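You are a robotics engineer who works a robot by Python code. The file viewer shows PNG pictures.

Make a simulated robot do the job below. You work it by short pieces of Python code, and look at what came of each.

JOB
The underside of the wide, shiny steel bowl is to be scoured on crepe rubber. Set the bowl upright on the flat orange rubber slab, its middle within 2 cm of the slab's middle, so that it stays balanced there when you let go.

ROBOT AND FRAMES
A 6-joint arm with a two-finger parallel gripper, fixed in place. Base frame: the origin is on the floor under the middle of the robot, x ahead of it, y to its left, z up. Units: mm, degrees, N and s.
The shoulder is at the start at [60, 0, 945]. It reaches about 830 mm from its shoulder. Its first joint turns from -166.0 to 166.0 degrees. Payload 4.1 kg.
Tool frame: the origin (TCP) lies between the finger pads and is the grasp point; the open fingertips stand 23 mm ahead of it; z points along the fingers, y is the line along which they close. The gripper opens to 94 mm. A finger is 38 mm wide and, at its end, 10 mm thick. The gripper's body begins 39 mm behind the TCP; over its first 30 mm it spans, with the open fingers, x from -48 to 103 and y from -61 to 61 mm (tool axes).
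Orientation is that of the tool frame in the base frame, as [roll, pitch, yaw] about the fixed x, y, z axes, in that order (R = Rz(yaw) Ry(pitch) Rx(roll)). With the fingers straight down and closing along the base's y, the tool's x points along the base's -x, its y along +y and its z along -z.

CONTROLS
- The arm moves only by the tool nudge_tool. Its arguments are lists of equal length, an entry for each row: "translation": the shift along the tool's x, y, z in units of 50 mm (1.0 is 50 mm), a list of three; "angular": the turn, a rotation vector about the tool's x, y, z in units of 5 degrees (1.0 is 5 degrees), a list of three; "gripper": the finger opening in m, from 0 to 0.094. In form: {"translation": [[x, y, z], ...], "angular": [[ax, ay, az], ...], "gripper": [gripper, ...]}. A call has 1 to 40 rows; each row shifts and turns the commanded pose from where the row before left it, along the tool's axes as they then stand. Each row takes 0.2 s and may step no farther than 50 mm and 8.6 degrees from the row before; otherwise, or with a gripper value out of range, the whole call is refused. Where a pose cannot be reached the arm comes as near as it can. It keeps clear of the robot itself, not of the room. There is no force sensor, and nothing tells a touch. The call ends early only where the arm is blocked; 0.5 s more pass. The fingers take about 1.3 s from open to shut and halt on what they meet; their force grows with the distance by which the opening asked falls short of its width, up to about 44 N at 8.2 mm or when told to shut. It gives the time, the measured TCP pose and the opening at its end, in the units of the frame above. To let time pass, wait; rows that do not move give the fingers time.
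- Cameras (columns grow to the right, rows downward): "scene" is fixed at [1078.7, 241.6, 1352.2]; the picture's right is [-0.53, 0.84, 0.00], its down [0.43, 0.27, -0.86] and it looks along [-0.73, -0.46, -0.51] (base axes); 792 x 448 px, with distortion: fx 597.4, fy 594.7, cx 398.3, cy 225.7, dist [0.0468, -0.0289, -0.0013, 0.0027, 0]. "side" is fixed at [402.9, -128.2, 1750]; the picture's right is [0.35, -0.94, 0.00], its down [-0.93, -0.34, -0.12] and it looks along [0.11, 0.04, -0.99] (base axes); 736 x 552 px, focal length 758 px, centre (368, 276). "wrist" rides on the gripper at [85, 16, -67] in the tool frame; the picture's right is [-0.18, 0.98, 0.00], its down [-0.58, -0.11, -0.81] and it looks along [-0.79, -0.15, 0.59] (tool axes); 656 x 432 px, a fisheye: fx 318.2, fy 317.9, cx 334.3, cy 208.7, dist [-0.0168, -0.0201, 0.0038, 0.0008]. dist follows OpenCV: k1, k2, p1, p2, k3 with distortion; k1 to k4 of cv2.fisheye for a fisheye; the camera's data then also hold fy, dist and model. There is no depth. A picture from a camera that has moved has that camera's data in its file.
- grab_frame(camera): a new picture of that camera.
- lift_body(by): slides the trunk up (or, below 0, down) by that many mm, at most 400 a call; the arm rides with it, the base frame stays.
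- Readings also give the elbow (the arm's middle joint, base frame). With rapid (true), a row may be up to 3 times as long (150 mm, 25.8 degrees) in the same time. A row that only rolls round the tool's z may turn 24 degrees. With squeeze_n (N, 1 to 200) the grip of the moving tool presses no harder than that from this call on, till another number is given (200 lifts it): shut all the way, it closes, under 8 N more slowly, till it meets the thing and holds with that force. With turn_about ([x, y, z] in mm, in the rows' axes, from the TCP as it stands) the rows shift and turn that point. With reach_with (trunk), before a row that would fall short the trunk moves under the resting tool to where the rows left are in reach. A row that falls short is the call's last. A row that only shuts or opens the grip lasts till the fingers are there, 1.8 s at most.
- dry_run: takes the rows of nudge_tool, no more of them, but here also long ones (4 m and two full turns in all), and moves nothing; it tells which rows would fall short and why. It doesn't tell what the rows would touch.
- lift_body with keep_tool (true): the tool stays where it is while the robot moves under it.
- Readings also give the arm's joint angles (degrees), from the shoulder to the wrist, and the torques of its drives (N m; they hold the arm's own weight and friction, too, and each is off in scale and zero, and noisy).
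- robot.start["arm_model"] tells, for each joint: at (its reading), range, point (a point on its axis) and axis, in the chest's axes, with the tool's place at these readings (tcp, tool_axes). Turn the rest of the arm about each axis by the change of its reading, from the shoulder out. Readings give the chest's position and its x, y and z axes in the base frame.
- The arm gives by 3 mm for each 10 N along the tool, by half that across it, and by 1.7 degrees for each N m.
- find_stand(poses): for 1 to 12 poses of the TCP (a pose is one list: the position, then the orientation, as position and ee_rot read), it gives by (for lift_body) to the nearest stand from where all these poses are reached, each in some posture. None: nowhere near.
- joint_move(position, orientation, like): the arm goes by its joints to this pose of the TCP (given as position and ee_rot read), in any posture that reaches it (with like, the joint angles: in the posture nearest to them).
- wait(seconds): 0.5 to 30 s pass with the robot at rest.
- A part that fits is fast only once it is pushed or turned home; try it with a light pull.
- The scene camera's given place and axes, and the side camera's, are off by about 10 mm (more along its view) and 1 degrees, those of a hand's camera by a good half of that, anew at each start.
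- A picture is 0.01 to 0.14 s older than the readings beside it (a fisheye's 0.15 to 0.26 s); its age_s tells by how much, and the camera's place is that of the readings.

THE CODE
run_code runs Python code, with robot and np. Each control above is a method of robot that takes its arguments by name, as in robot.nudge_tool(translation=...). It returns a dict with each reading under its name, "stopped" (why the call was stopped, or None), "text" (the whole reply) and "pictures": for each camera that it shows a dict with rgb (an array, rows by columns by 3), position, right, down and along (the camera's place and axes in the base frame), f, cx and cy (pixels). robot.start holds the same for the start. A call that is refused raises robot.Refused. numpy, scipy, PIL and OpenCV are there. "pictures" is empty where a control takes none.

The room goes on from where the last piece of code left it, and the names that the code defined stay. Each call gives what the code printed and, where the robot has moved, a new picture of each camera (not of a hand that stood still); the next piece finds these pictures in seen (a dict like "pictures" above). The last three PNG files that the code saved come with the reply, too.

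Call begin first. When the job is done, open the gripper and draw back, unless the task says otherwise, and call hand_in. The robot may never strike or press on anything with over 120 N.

Request:
begin()

```text
The code runs in /workdir/runs/start0.
t: 0.0
position: [368.3, -179.6, 1031.7]
ee_rot: [-179.9, 0.0, 179.9]
finger_gap: 93.8
joint angles: [30.3, -2.4, 0.0, 107.0, 0.0, 75.4, -30.3]
joint torques: [0.07, -8.62, 0.08, -7.45, 0.05, 0.06, -0.08]
elbow: [81.5, -12.0, 1257.8]
trunk travel left (down, up): [-375.0, 215.0]
chest position: [-0.5, 0.7, 944.8]
chest axes: [[1.0, -0.0002, 0.0], [0.0002, 1.0, 0.0], [0.0, 0.0, 1.0]]
at 0 s; pictures: scene, wrist, side
```

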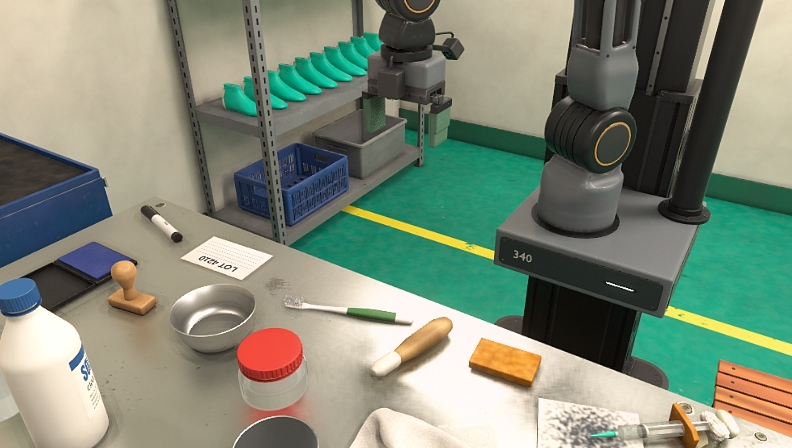

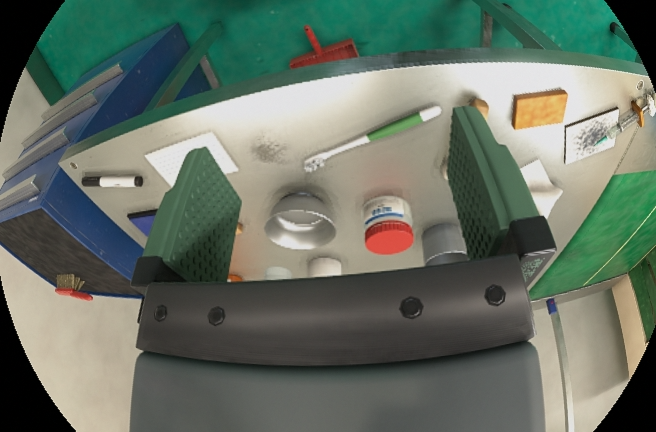

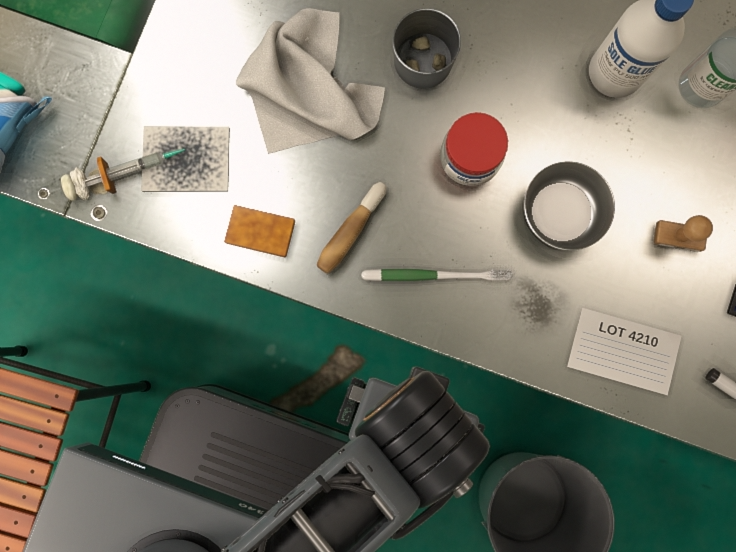

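```python
import cv2, numpy as np
from PIL import Image
print(robot.start.keys())
for k,v in robot.start.items():
    if k not in('pictures','text'): print(k, v)
P=robot.start['pictures']
for c,p in P.items():
    print(c,{k:(v if k!='rgb' else v.shape) for k,v in p.items()})
def crop(p,box,s,name):
    im=Image.fromarray(np.asarray(p['rgb']).astype(np.uint8)).crop(box)
    im=im.resize((im.width*s,im.height*s),Image.BICUBIC); im.save(name)
crop(P['scene'],(140,250,580,448),3,'a.png')
crop(P['side'],(200,90,660,320),3,'b.png')
crop(P['wrist'],(200,60,620,290),3,'c.png')
```

```text
dict_keys(['stopped', 'text', 't', 'position', 'ee_rot', 'finger_gap', 'joint angles', 'joint torques', 'elbow', 'trunk travel left (down, up)', 'chest position', 'chest axes', 'pictures', 'arm_model'])
stopped None
t 0.0
position [368.3, -179.6, 1031.7]
ee_rot [-179.9, 0.0, 179.9]
finger_gap 93.8
joint angles [30.3, -2.4, 0.0, 107.0, 0.0, 75.4, -30.3]
joint torques [0.07, -8.62, 0.08, -7.45, 0.05, 0.06, -0.08]
elbow [81.5, -12.0, 1257.8]
trunk travel left (down, up) [-375.0, 215.0]
chest position [-0.5, 0.7, 944.8]
chest axes [[1.0, -0.0002, 0.0], [0.0002, 1.0, 0.0], [0.0, 0.0, 1.0]]
arm_model {'at': [30.28, -2.44, 0.0, 107.03, 0.0, 75.41, -30.27], 'range': [[-164.0, 164.0], [-84.0, 118.0], [0.0, 0.0], [2.0, 147.0], [-164.0, 164.0], [-115.0, 115.0], [-172.0, 172.0]], 'point': [[60.0, 0.0, -160.8], [60.0, 0.0, 0.1], [56.6, 2.0, 93.6], [79.8, -11.6, 313.5], [177.8, -68.8, 321.4], [369.2, -180.5, 263.7], [369.2, -180.5, 193.7]], 'axis': [[0.0, 0.0, -1.0], [0.5042, 0.8636, 0.0], [0.0, 0.0, 0.0], [0.5042, 0.8636, 0.0], [0.8357, -0.488, -0.2519], [0.5042, 0.8636, 0.0], [0.0001, -0.0001, -1.0]], 'slides': [False, False, False, False, False, False, False], 'tcp': [369.2, -180.6, 86.7], 'tool_axes':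 [[-1.0, 0.0002, -0.0001], [0.0002, 1.0, -0.0001], [0.0001, -0.0001, -1.0]]}
scene {'position': array([1078.7,  241.6, 1352.2]), 'right': array([-0.5347,  0.845 ,  0.    ]), 'down': array([ 0.4298,  0.272 , -0.861 ]), 'along': array([-0.7276, -0.4604, -0.5086]), 'f': 597.4, 'cx': 398.3, 'cy': 225.7, 'fy': 594.7, 'dist': array([ 0.0468, -0.0289, -0.0013,  0.0027,  0.    ]), 'model': 'radial', 'age_s': 0.111, 'rgb': (448, 792, 3)}
wrist {'position': array([ 286.1, -163.5, 1097.9]), 'right': array([ 0.185 ,  0.9827, -0.0015]), 'down': array([ 0.582 , -0.1084,  0.806 ]), 'along': array([ 0.7918, -0.1501, -0.592 ]), 'f': 318.2, 'cx': 334.3, 'cy': 208.7, 'fy': 317.9, 'dist': array([-0.0168, -0.0201,  0.0038,  0.0008]), 'model': 'fisheye', 'age_s': 0.169, 'rgb': (432, 656, 3)}
side {'position': array([ 402.9, -128.2, 1750. ]), 'right': array([ 0.3476, -0.9376,  0.    ]), 'down': array([-0.9306, -0.345 , -0.1224]), 'along': array([ 0.1147,  0.0425, -0.9925]), 'f': 758.3, 'cx': 368.0, 'cy': 276.0, 'age_s': 0.069, 'rgb': (552, 736, 3)}
at 0 s; pictures: a.png, b.png, c.png
```

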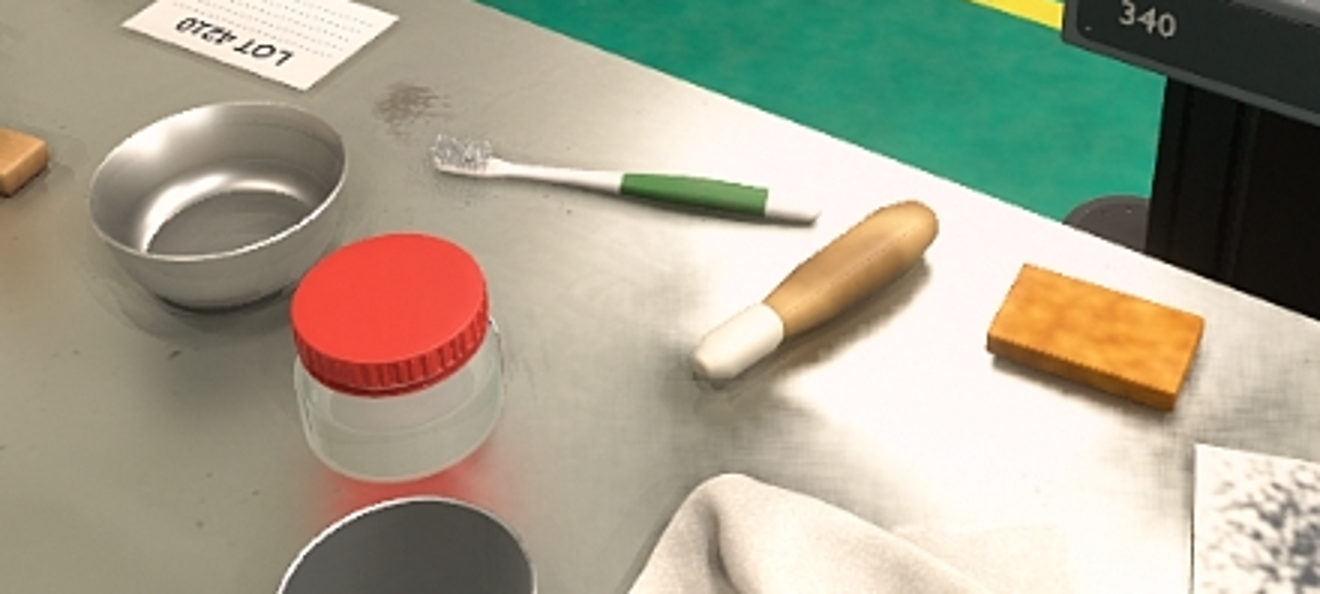

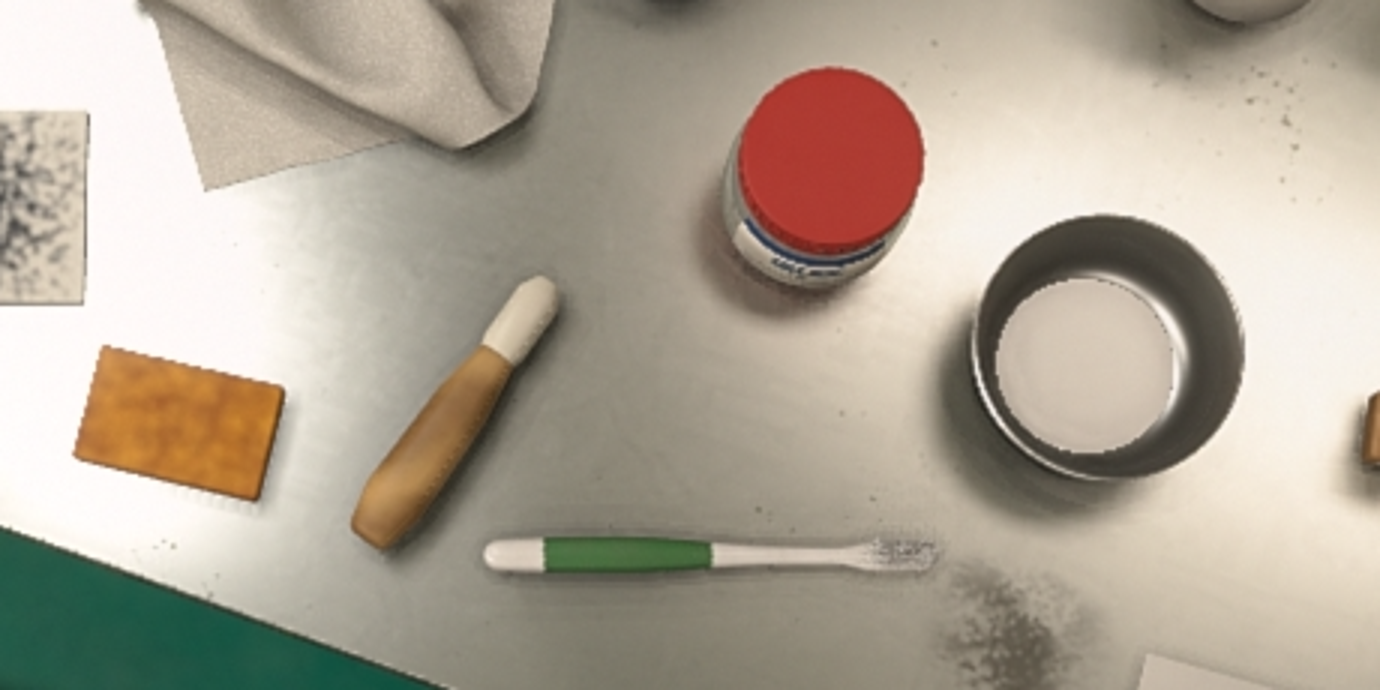

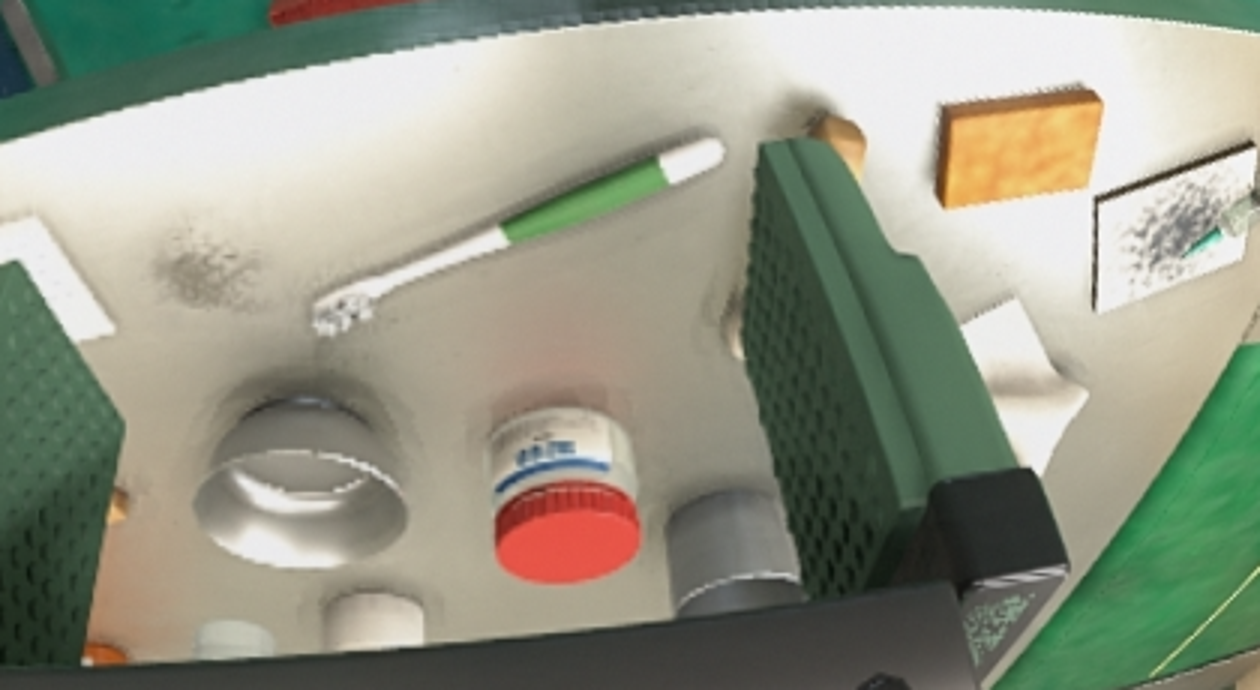

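```python
from scipy.spatial.transform import Rotation as Rot
from scipy.optimize import least_squares
def K(p): return np.array([[p['f'],0,p['cx']],[0,p.get('fy',p['f']),p['cy']],[0,0,1.]])
def Rc(p):
    M=np.array([p['right'],p['down'],p['along']],float).T
    u,s,vt=np.linalg.svd(M); return u@vt
def ray(p,uv):
    uv=np.array(uv,float).reshape(1,1,2)
    m=p.get('model')
    if m=='fisheye': n=cv2.fisheye.undistortPoints(uv,K(p),np.array(p['dist'],float))
    elif m=='radial': n=cv2.undistortPoints(uv,K(p),np.array(p['dist'],float))
    else: n=cv2.undistortPoints(uv,K(p),None)
    d=Rc(p)@np.array([*n.ravel(),1.]); return np.array(p['position'],float), d/np.linalg.norm(d)
def proj(p,X):
    X=np.atleast_2d(np.array(X,float)); c=(X-np.array(p['position']))@Rc(p)
    m=p.get('model')
    if m=='fisheye':
        r=np.hypot(c[:,0],c[:,1]); th=np.arctan2(r,c[:,2]); k=p['dist']
        td=th*(1+k[0]*th**2+k[1]*th**4+k[2]*th**6+k[3]*th**8)
        return np.c_[p['cx']+p['f']*td*c[:,0]/r, p['cy']+p['fy']*td*c[:,1]/r]
    uv,_=cv2.projectPoints(c.reshape(-1,1,3),np.zeros(3),np.zeros(3),K(p),np.array(p['dist'],float) if m=='radial' else None)
    return uv.reshape(-1,2)
def tri(obs):
    A=np.zeros((3,3));b=np.zeros(3);rs=[ray(p,uv) for p,uv in obs]
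    for o,d in rs:
        M=np.eye(3)-np.outer(d,d);A+=M;b+=M@o
    X=np.linalg.solve(A,b)
    return X.round(1),[round(float(np.linalg.norm(np.cross(X-o,d))),1) for o,d in rs]
def onz(p,uv,z):
    o,d=ray(p,uv); return o+d*(z-o[2])/d[2]
sc=lambda x,y:(140+x/3-.33,250+y/3-.33)
sd=lambda x,y:(200+x/3-.33,90+y/3-.33)
wr=lambda x,y:(200+x/3-.33,60+y/3-.33)
S,D,W=P['scene'],P['side'],P['wrist']
pts={'slabA':(sc(1025,265),sd(258,498),wr(945,107)),
'slabB':(sc(1204,316),sd(75,456),wr(1102,96)),
'slabC':(sc(1176,392),sd(104,346),wr(1088,187)),
'slabD':(sc(988,335),sd(284,387),wr(945,208)),
'brushend':(sc(820,214),sd(484,555),wr(725,149)),
'greenA':(sc(767,200),sd(544,555),wr(663,172)),
'greenB':(sc(621,183),sd(712,555),wr(505,234)),
'lid':(sc(390,298),sd(832,155),wr(568,541)),
'rim':(sc(219,180),sd(1110,346),wr(301,508)),
}
for k,v in pts.items():
    print(k,tri(list(zip((S,D,W),v))),tri(list(zip((S,D),v[:2]))),tri(list(zip((D,W),v[1:]))))
```

```text
slabA (array([496.9,  11.8, 809.9]), [5.9, 6.5, 4.6]) (array([501.1,  12.4, 816.9]), [4.7, 4.7]) (array([501.7,  19.6, 794.9]), [0.6, 0.6])
slabB (array([487.3,  90.2, 812.1]), [4.6, 5.6, 3.4]) (array([490.6,  90.4, 817.6]), [4.0, 4.0]) (array([490.8,  98. , 800.8]), [0.3, 0.3])
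slabC (array([536. ,  96.7, 812.7]), [4.6, 4.5, 2.5]) (array([538.2,  96.5, 816.5]), [4.0, 4.0]) (array([538.6, 102.5, 805.5]), [0.6, 0.6])
slabD (array([546.5,  19.1, 812.5]), [6.6, 5.0, 3.3]) (array([548.9,  18.7, 816.4]), [5.3, 5.3]) (array([548.7,  24.7, 805.2]), [0.7, 0.7])
brushend (array([511.2, -83.8, 808.2]), [8.0, 4.8, 3.7]) (array([513.1, -84.6, 810.9]), [6.2, 6.2]) (array([511.1, -79.6, 803.6]), [0.8, 0.8])
greenA (array([ 519. , -108.2,  810.4]), [8.2, 5.6, 3.8]) (array([ 521.6, -108.3,  814.6]), [6.5, 6.5]) (array([ 520. , -103.9,  803.4]), [1.5, 1.5])
greenB (array([ 544.2, -173.6,  808.5]), [9.5, 5.4, 4.8]) (array([ 546.6, -174. ,  813.2]), [7.1, 7.1]) (array([ 544.2, -169.6,  802.7]), [1.1, 1.1])
lid (array([ 705.4, -162.4,  861.6]), [11.7, 5.9, 7.2]) (array([ 707.4, -162.5,  869.4]), [7.9, 7.9]) (array([ 707.8, -157.7,  853.2]), [0.8, 0.8])
rim (array([ 676.3, -294.1,  844.3]), [11.5, 4.9, 7.2]) (array([ 677.7, -294. ,  851.6]), [7.5, 7.5]) (array([ 676.7, -290.7,  837.2]), [0.1, 0.1])
at 0 s; pictures: none, as the robot has not moved
```

```python
state={'r':robot.start,'g':0.094}
def Rof(e): return Rot.from_euler('xyz',e,degrees=True)
def cur():
    r=state['r']; return np.array(r['position'],float),Rof(r['ee_rot'])
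def rows_to(p0,R0,p1,R1,step=25,astep=5,g=None,ease=True):
    dv=(R0.inv()*R1).as_rotvec(); L=np.linalg.norm(p1-p0); A=np.degrees(np.linalg.norm(dv))
    n=max(1,int(np.ceil(max(L/step,A/astep))))
    if ease and n>=2:
        w=np.array([.25,.6]+[1]*(n-1)+[.6,.25]); 
    else: w=np.ones(n)
    s=np.r_[0,np.cumsum(w)/w.sum()]
    T=[];An=[]
    for a,b in zip(s[:-1],s[1:]):
        Ra=R0*Rot.from_rotvec(dv*a)
        T.append((Ra.inv().apply((p1-p0)*(b-a))/50).tolist())
        An.append((np.degrees(dv*(b-a))/5).tolist())
    return T,An
def show(r):
    print({k:r.get(k) for k in('t','position','ee_rot','finger_gap','stopped')}); print('  q',r.get('joint angles'),'tq',r.get('joint torques'),'chest',r.get('chest position'))
def go(p,R=None,step=25,astep=5,g=None,dry=False,**kw):
    p0,R0=cur(); R=R0 if R is None else R
    T,A=rows_to(p0,R0,np.array(p,float),R,step,astep)
    if g is not None and not dry: state['g']=g
    if dry:
        return robot.dry_run(translation=T,angular=A,gripper=[state['g']]*len(T))['text']
    for i in range(0,len(T),40):
        r=robot.nudge_tool(translation=T[i:i+40],angular=A[i:i+40],gripper=[state['g']]*len(T[i:i+40]),**kw)
        state['r']=r
        if r['stopped']: break
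    show(r); return r
def down(yaw=0,pitch=0,roll=0):
    # fingers down, tool x = -base x; then yaw about base z; pitch about tool y, roll about tool x
    return Rot.from_euler('z',yaw,degrees=True)*Rof([180,0,180])*Rot.from_euler('x',roll,degrees=True)*Rot.from_euler('y',pitch,degrees=True)
views=[]
def snap(tag,cams=('wrist','scene','side')):
    v={'tag':tag,'pos':cur()[0],'R':cur()[1]}
    for c in cams:
        v[c]=robot.grab_frame(camera=c)['pictures'][c]
    views.append(v); return v
views.append({'tag':'start','pos':cur()[0],'R':cur()[1],**P})
print(go([560,-280,990],down(),dry=True))
r=go([560,-280,990],down())
print(r['pictures'].keys())
v=snap('b1')
crop(v['wrist'],(170,40,500,290),4,'a.png')
```

```text
every row is in reach
{'t': 2.8, 'position': [560.3, -280.0, 989.1], 'ee_rot': [-179.9, 0.0, 179.9], 'finger_gap': 93.8, 'stopped': None}
  q [29.2, 41.7, 0.0, 52.4, 0.0, 85.9, -29.2] tq [0.0, -19.54, 0.11, -7.18, 0.03, -0.02, -0.09] chest [-0.4, 0.6, 944.8]
dict_keys([])
at 3 s; pictures: scene, wrist, side, a.png
```

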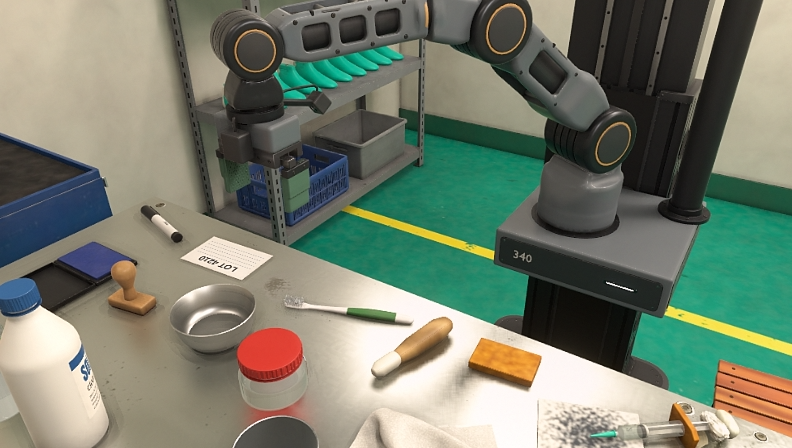

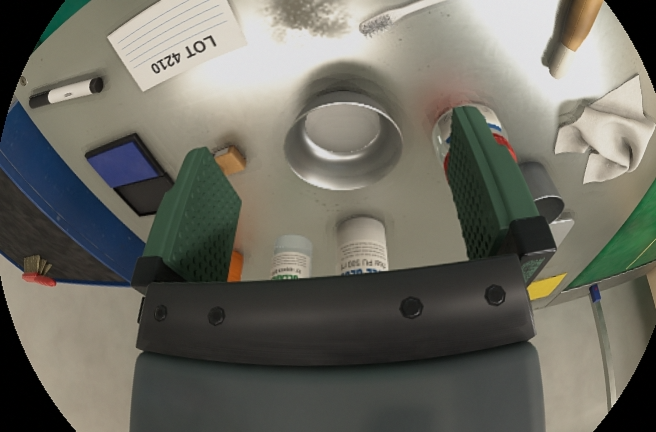

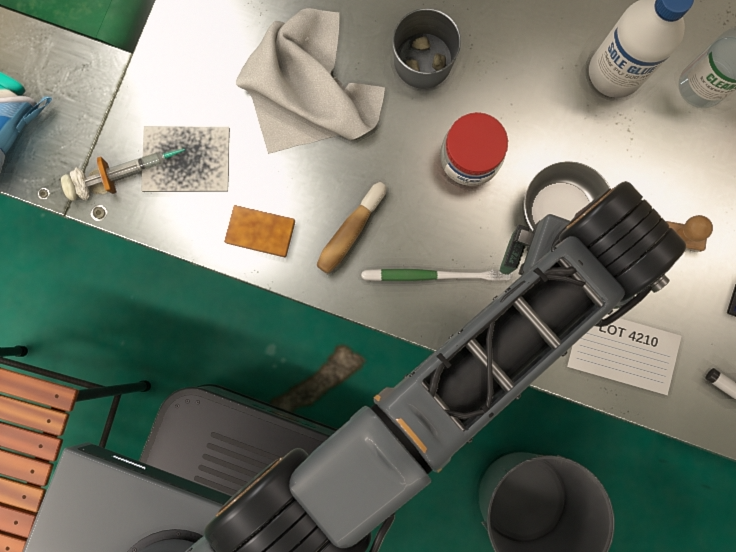

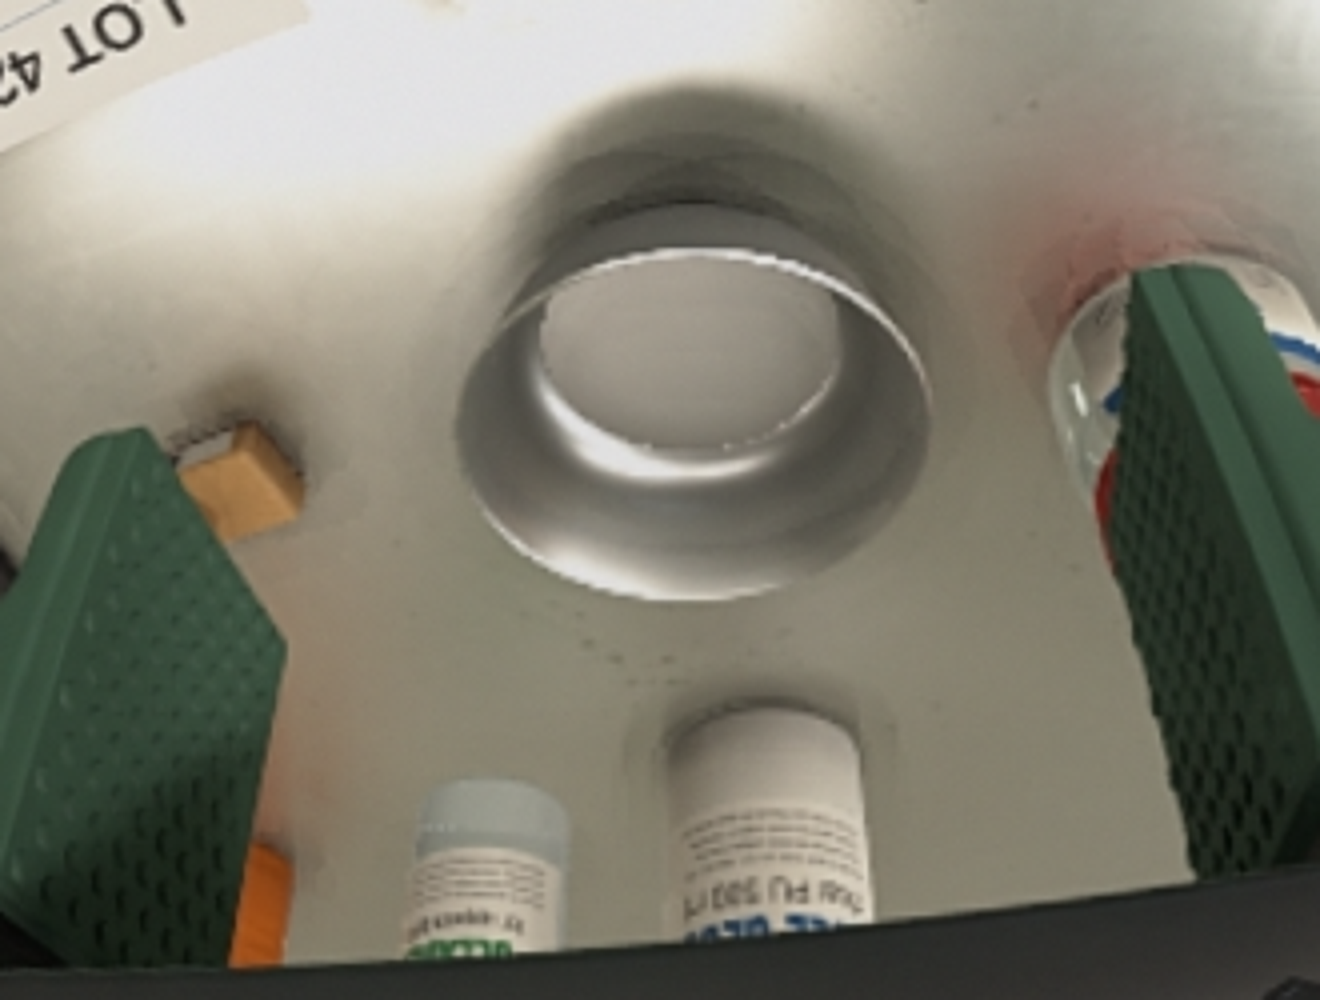

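```python
r=go([600,-300,1000],down(-35))
v=snap('b2'); Image.fromarray(v['wrist']['rgb']).resize((1312,864),Image.BICUBIC).save('a.png')
r=go([560,-220,930],down(-30))
v=snap('b3'); Image.fromarray(v['wrist']['rgb']).resize((1312,864),Image.BICUBIC).save('b.png')
r=go([560,-350,930],down(35))
v=snap('b4'); Image.fromarray(v['wrist']['rgb']).resize((1312,864),Image.BICUBIC).save('c.png')
```

```text
{'t': 4.7, 'position': [595.2, -296.9, 999.3], 'ee_rot': [-179.9, 0.0, 150.7], 'finger_gap': 93.8, 'stopped': None}
  q [29.1, 62.2, 0.0, 13.6, 0.0, 104.2, 0.1] tq [0.05, -21.4, 0.07, -6.7, 0.03, 0.09, -0.08] chest [-0.3, -0.3, 945.2]
{'t': 6.8, 'position': [560.4, -219.0, 931.6], 'ee_rot': [179.8, 0.2, 150.0], 'finger_gap': 93.8, 'stopped': None}
  q [23.8, 35.9, 0.0, 72.1, 0.3, 71.7, 6.1] tq [0.05, -17.14, 0.16, -7.54, 0.08, 0.08, -0.1] chest [-0.4, -0.3, 945.5]
{'t': 10.5, 'position': [559.0, -350.7, 928.2], 'ee_rot': [179.6, -0.1, -145.0], 'finger_gap': 93.8, 'stopped': None}
  q [35.1, 53.4, 0.0, 42.4, 0.1, 84.7, -70.1] tq [-0.08, -20.15, 0.1, -7.53, 0.02, 0.14, -0.04] chest [-0.4, -0.4, 945.5]
at 11 s; pictures: scene, wrist, side, a.png, b.png, c.png
```

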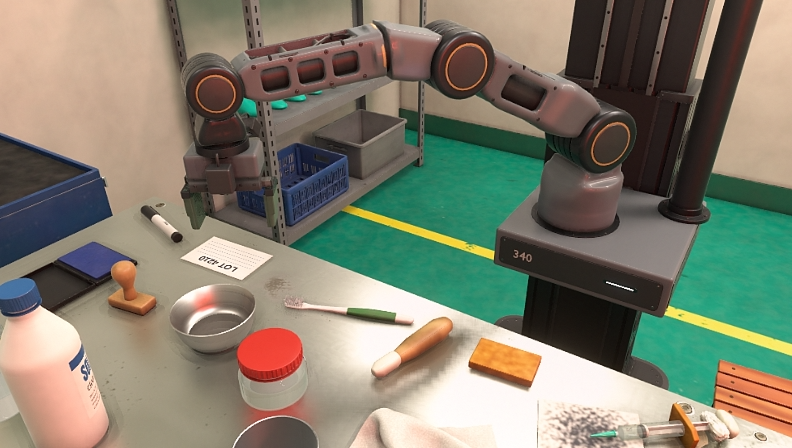

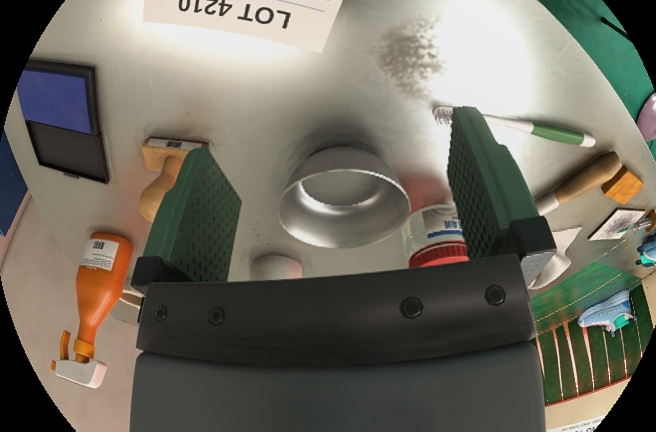

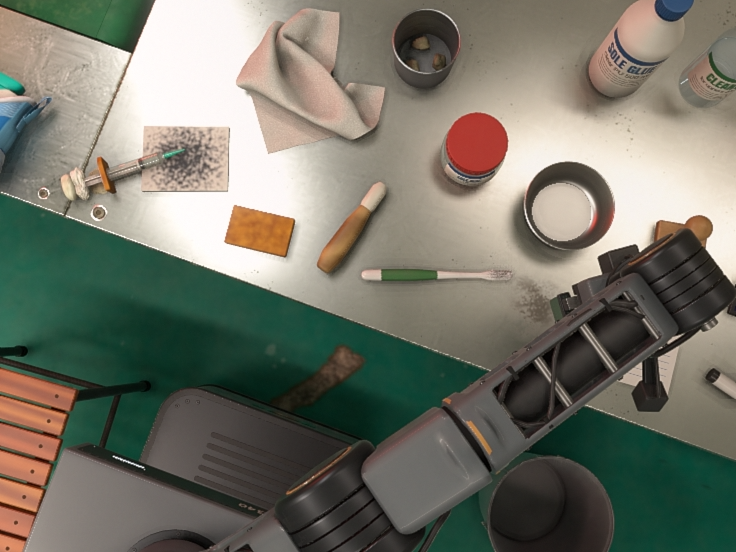

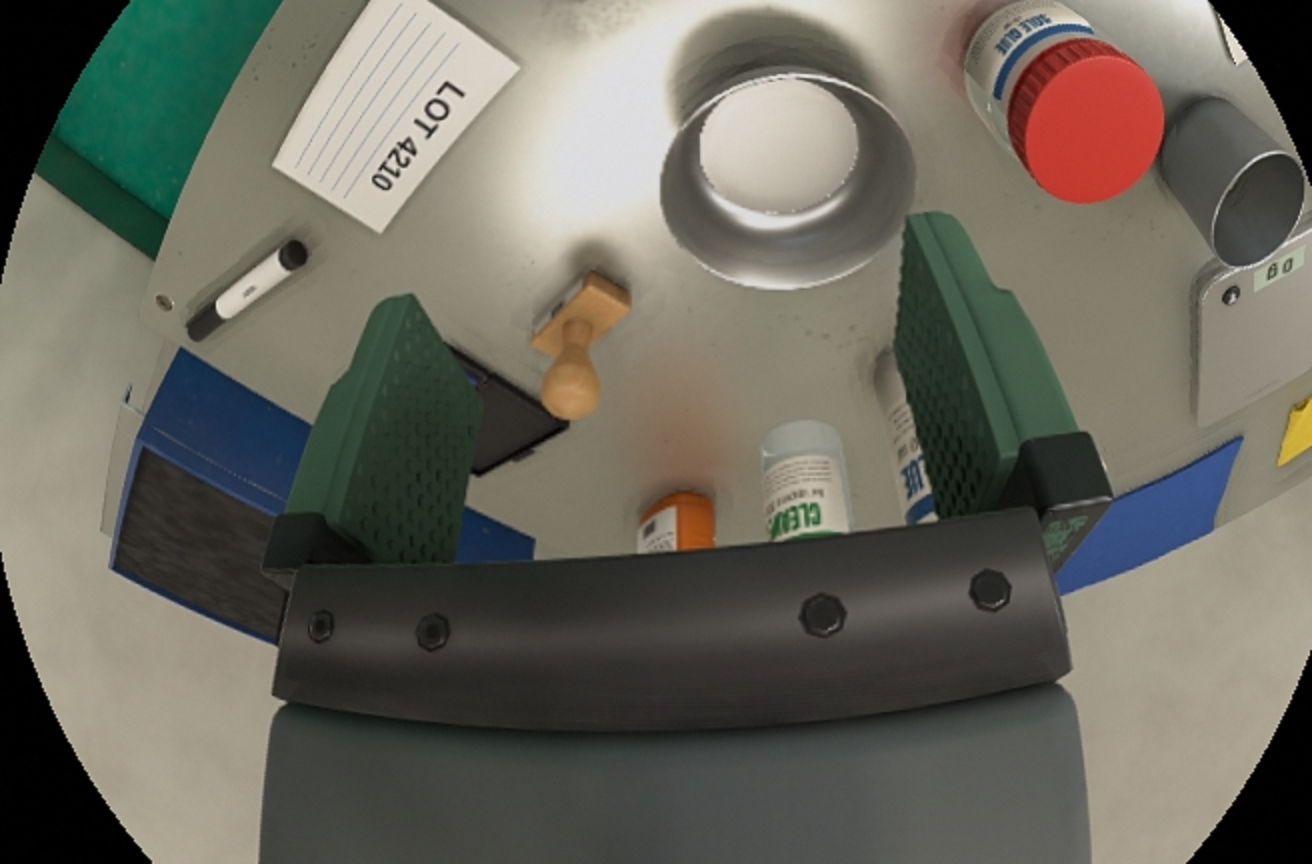

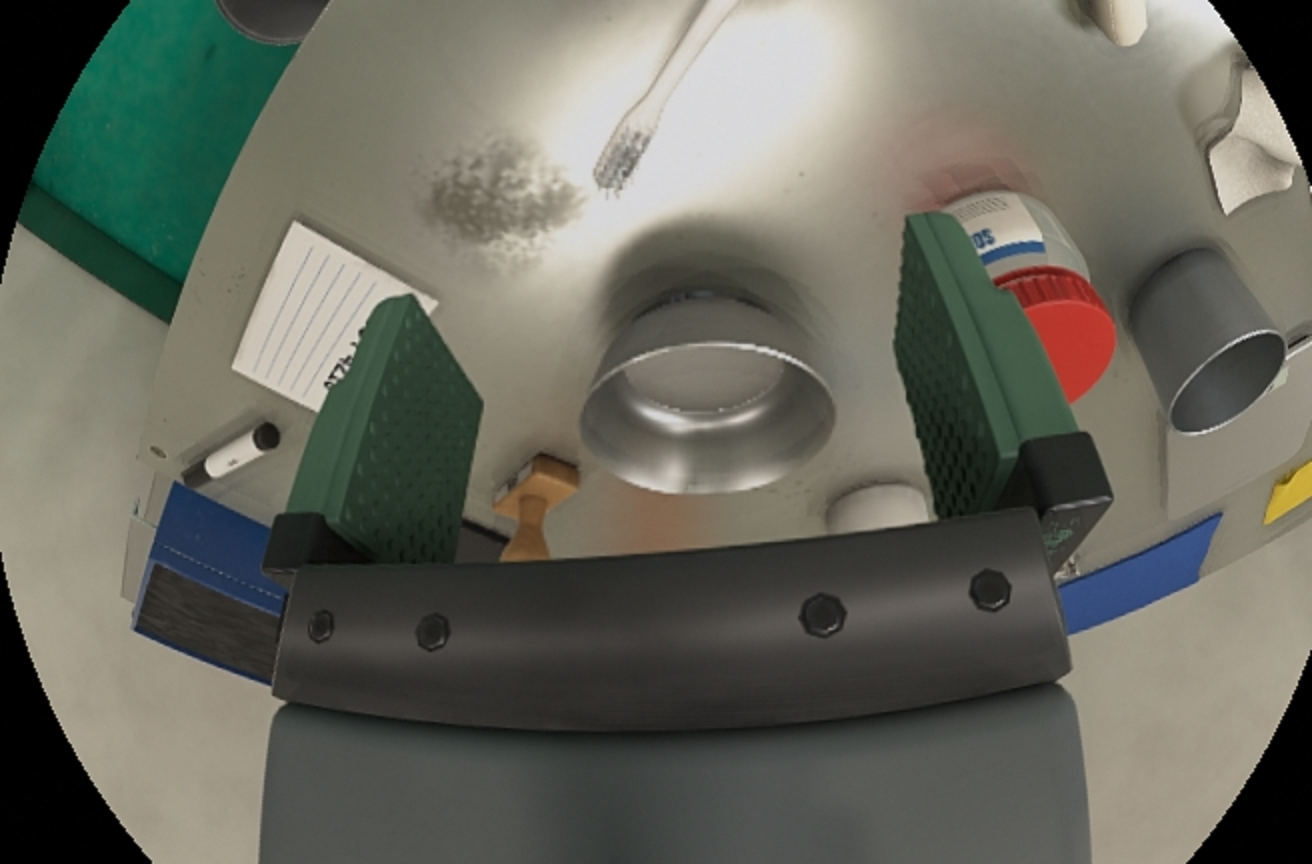

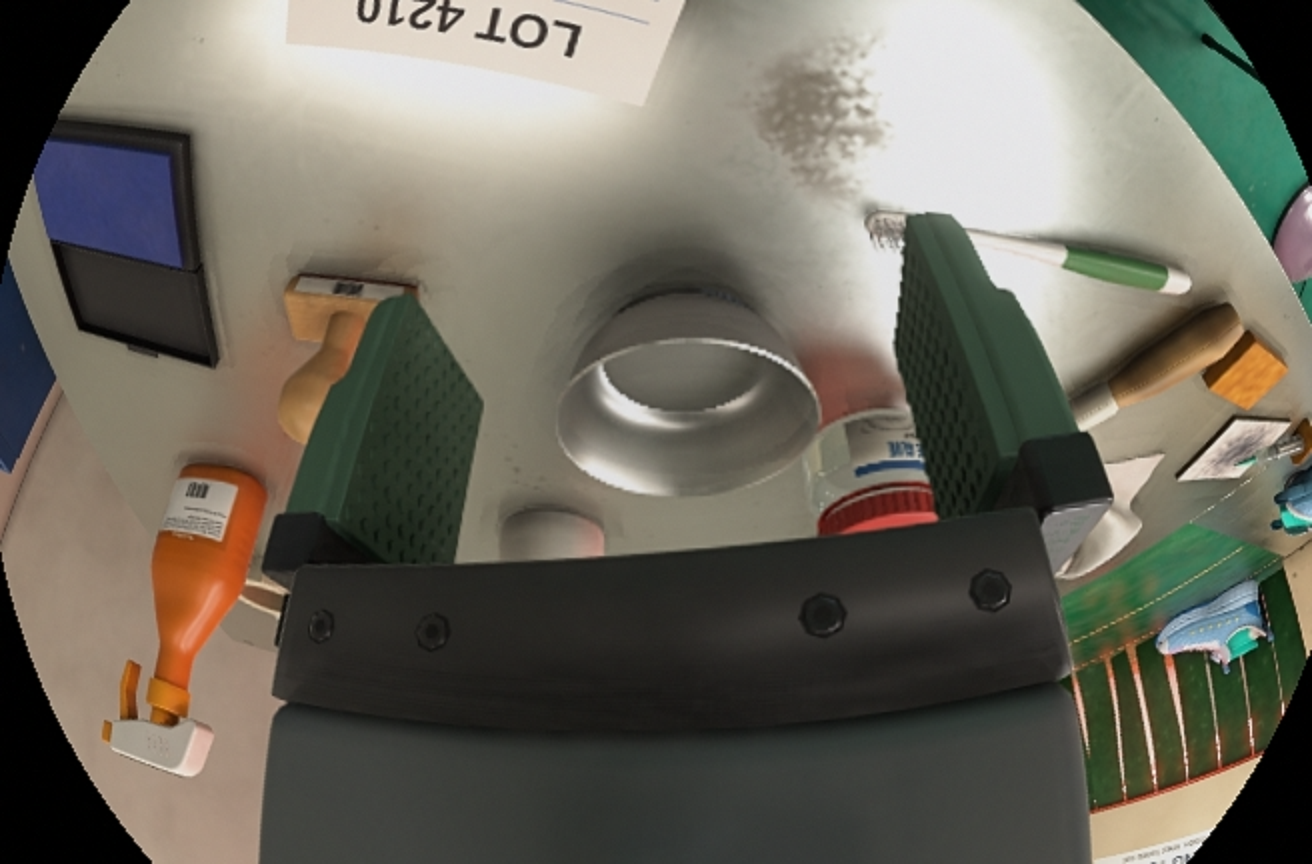

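```python
r=go([470,-130,930],down(40))
v=snap('s1'); Image.fromarray(v['wrist']['rgb']).resize((1312,864),Image.BICUBIC).save('a.png')
r=go([480,40,900],down(0))
v=snap('s2'); Image.fromarray(v['wrist']['rgb']).resize((1312,864),Image.BICUBIC).save('b.png')
r=go([520,110,920],down(-80))
v=snap('s3'); Image.fromarray(v['wrist']['rgb']).resize((1312,864),Image.BICUBIC).save('c.png')
```

```text
{'t': 13.5, 'position': [469.2, -130.5, 929.5], 'ee_rot': [-179.9, -0.1, -139.8], 'finger_gap': 93.8, 'stopped': None}
  q [17.5, 15.2, 0.0, 103.8, -0.3, 60.9, -57.6] tq [0.25, -13.29, 0.06, -7.06, 0.11, 0.13, -0.09] chest [-0.4, -0.3, 945.5]
{'t': 16.4, 'position': [480.1, 41.4, 899.6], 'ee_rot': [-180.0, 0.5, 179.9], 'finger_gap': 93.8, 'stopped': None}
  q [-5.6, 16.1, 0.0, 108.0, -0.1, 55.4, 5.7] tq [-0.27, -12.4, 0.01, -6.9, 0.14, -0.02, -0.12] chest [-0.3, -0.3, 945.5]
{'t': 20.5, 'position': [519.9, 108.3, 918.1], 'ee_rot': [-179.6, 0.3, 100.2], 'finger_gap': 93.8, 'stopped': None}
  q [-13.4, 23.5, 0.0, 93.8, -0.2, 63.1, 93.2] tq [-0.53, -14.56, 0.03, -7.05, 0.1, -0.01, -0.03] chest [-0.4, -0.3, 945.5]
at 21 s; pictures: scene, wrist, side, a.png, b.png, c.png
```

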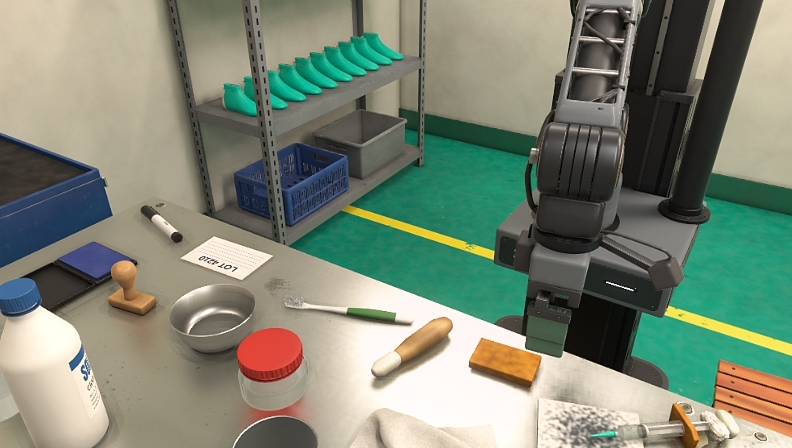

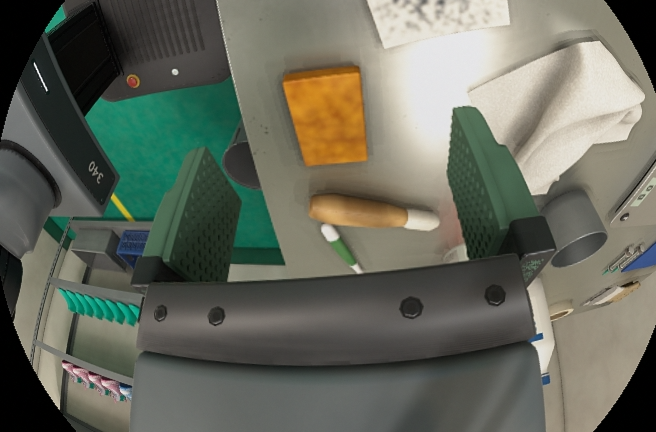

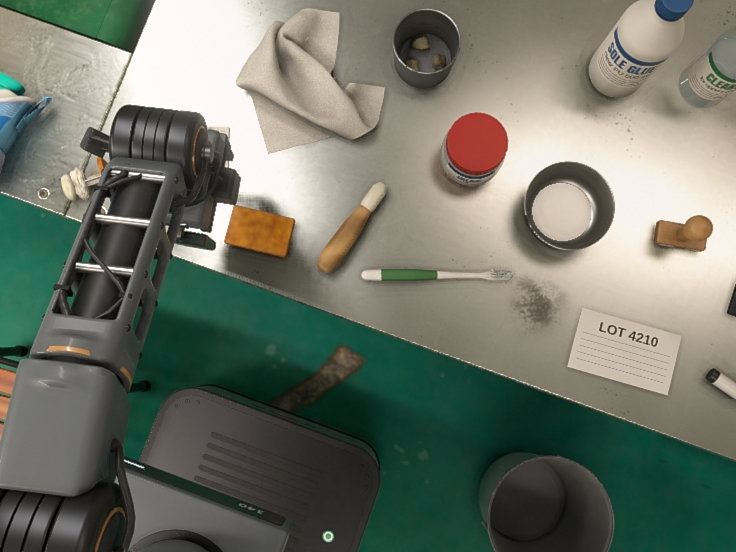

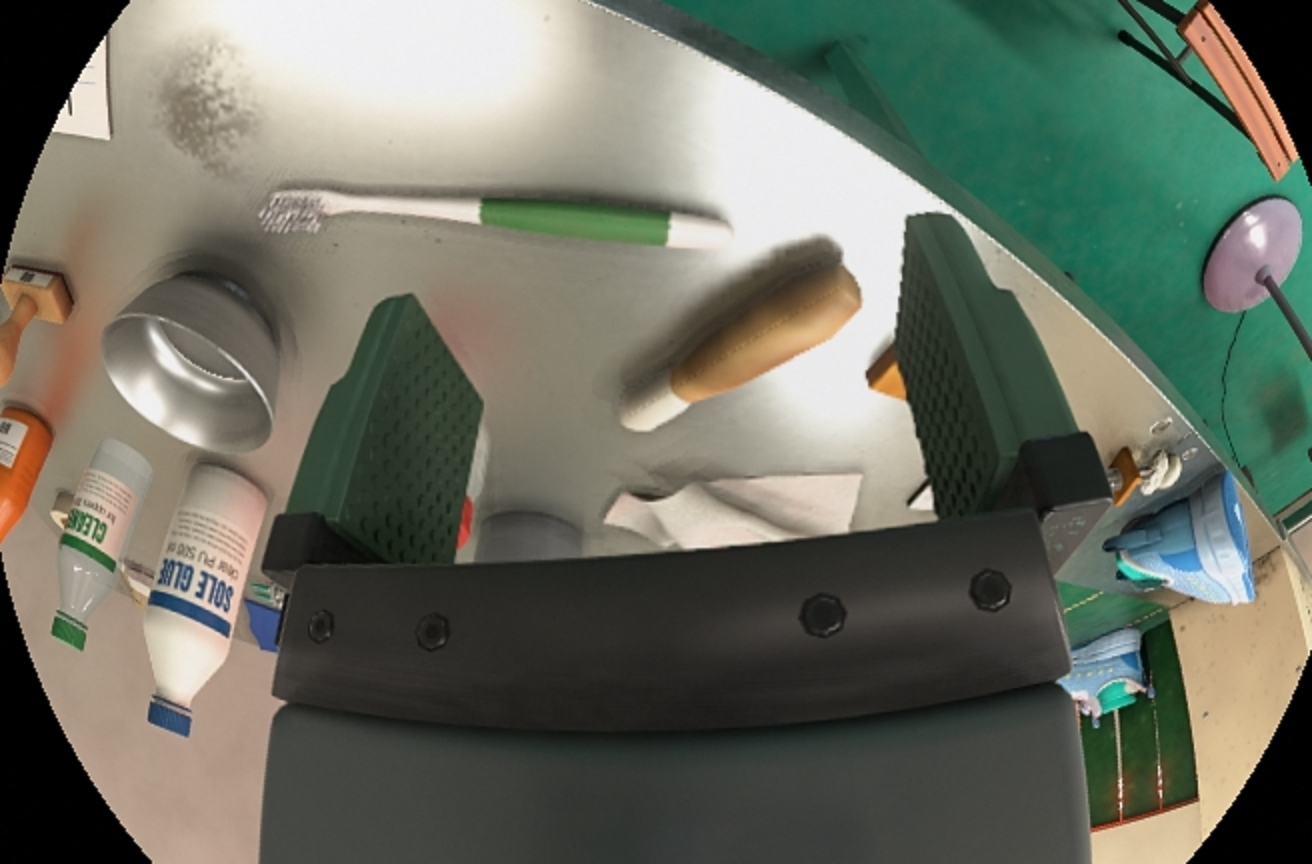

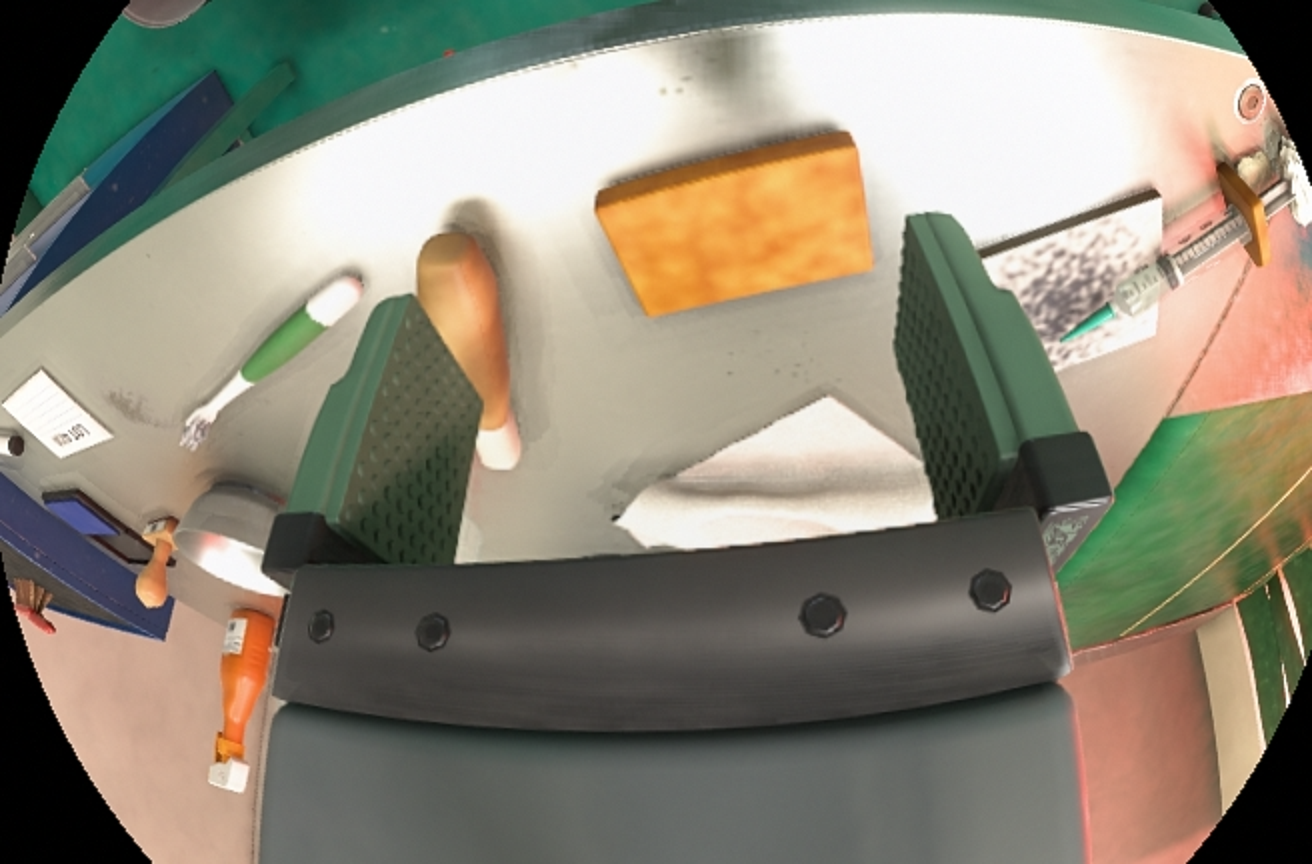

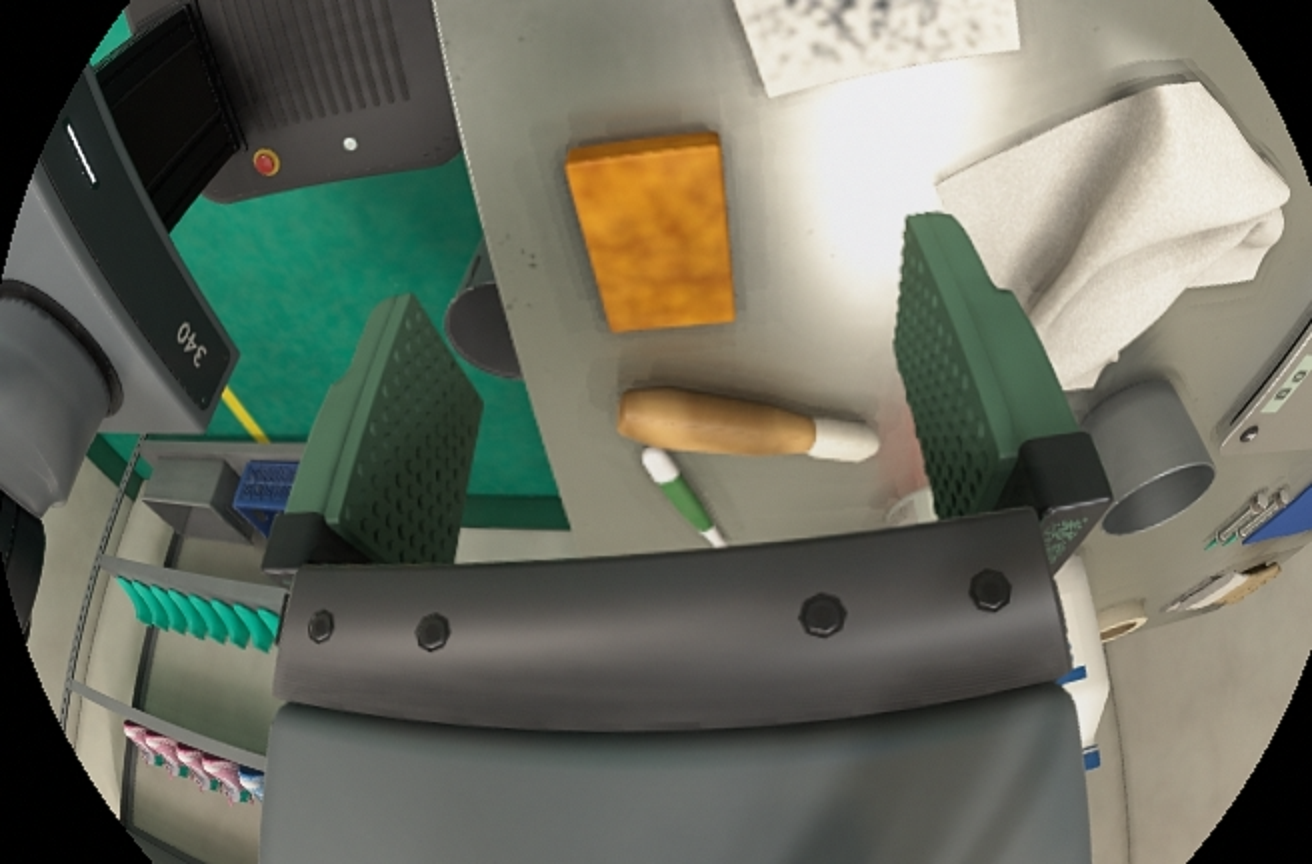

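```python
V={v['tag']:v for v in views}
w2=lambda x,y:(x/2-.25,y/2-.25)
obs=[('start','side','cA',(568,366)),('start','side','cB',(669,394)),('start','side','cC',(682,334)),('start','side','cD',(582,308)),
('start','scene','cA',(273,255)),('start','scene','cB',(214,236)),('start','scene','cC',(181,257)),('start','scene','cD',(242,280)),
('start','wrist','cA',(211,132)),('start','wrist','cB',(145,155)),('start','wrist','cD',(238,171)),
('b1','wrist','cB',(108,36)),('b1','wrist','cC',(142,92)),('b1','wrist','cD',(247,45)),
('b2','wrist','cD',w2(519,68)),('b2','wrist','cC',w2(380,234)),('b2','wrist','cB',w2(273,163)),
('b3','wrist','cA',w2(294,220)),('b3','wrist','cB',w2(232,368)),('b3','wrist','cD',w2(438,304)),
('b4','wrist','cD',w2(644,106)),('b4','wrist','cC',w2(286,43)),('s1','wrist','cD',w2(110,139)),
('s2','wrist','cA',w2(42,368)),('s2','wrist','cC',w2(61,458)),('s2','wrist','cD',w2(113,437)),
('s2','wrist','sA',w2(597,210)),('s2','wrist','sB',w2(856,146)),('s2','wrist','sC',w2(873,270)),('s2','wrist','sD',w2(649,317)),
('s3','wrist','sB',w2(567,164)),('s3','wrist','sC',w2(720,144)),('s3','wrist','sD',w2(735,321)),('s3','wrist','sA',w2(613,332)),
('s1','wrist','gA',w2(669,229)),('s1','wrist','gB',w2(481,211)),('b4','wrist','gA',w2(1167,280)),('b4','wrist','gB',w2(1065,258)),
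('s2','wrist','gA',w2(315,317)),('s2','wrist','gB',w2(247,377)),
('s3','wrist','tA',w2(770,97)),('s3','wrist','tD',w2(1020,48)),('s2','wrist','tB',w2(1162,197)),
('start','side','tA',(228,191)),('start','side','tD',(229,127)),('start','side','tB',(143,190.5)),
('start','wrist','tA',wr(1097,203)),('start','wrist','tD',wr(1097,312)),('start','wrist','tB',wr(1255,148)),('start','scene','tA',sc(1197,445)),
]
for n,k in (('sA','slabA'),('sB','slabB'),('sC','slabC'),('sD','slabD'),('gA','greenA'),('gB','greenB')):
    for c,uv in zip(('scene','side','wrist'),pts[k]): obs.append(('start',c,n,uv))
def sheet(obs,name,h=10,s=7,cols=10):
    tiles=[]
    for i,(t,c,n,uv) in enumerate(obs):
        im=V[t][c]['rgb']
        M=np.array([[s,0,h*s-uv[0]*s],[0,s,h*s-uv[1]*s]],float)
        tl=cv2.warpAffine(im,M,(2*h*s,2*h*s),flags=cv2.INTER_CUBIC)
        cv2.drawMarker(tl,(h*s,h*s),(255,0,0),cv2.MARKER_CROSS,9,1)
        cv2.putText(tl,f'{i} {t[:3]} {c[:2]} {n}',(2,12),0,.42,(0,0,255),1)
        tiles.append(tl)
    while len(tiles)%cols: tiles.append(np.zeros_like(tiles[0]))
    Image.fromarray(np.vstack([np.hstack(tiles[i:i+cols]) for i in range(0,len(tiles),cols)])).save(name)
sheet(obs,'a.png')
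```

```text
at 21 s; pictures: a.png
```

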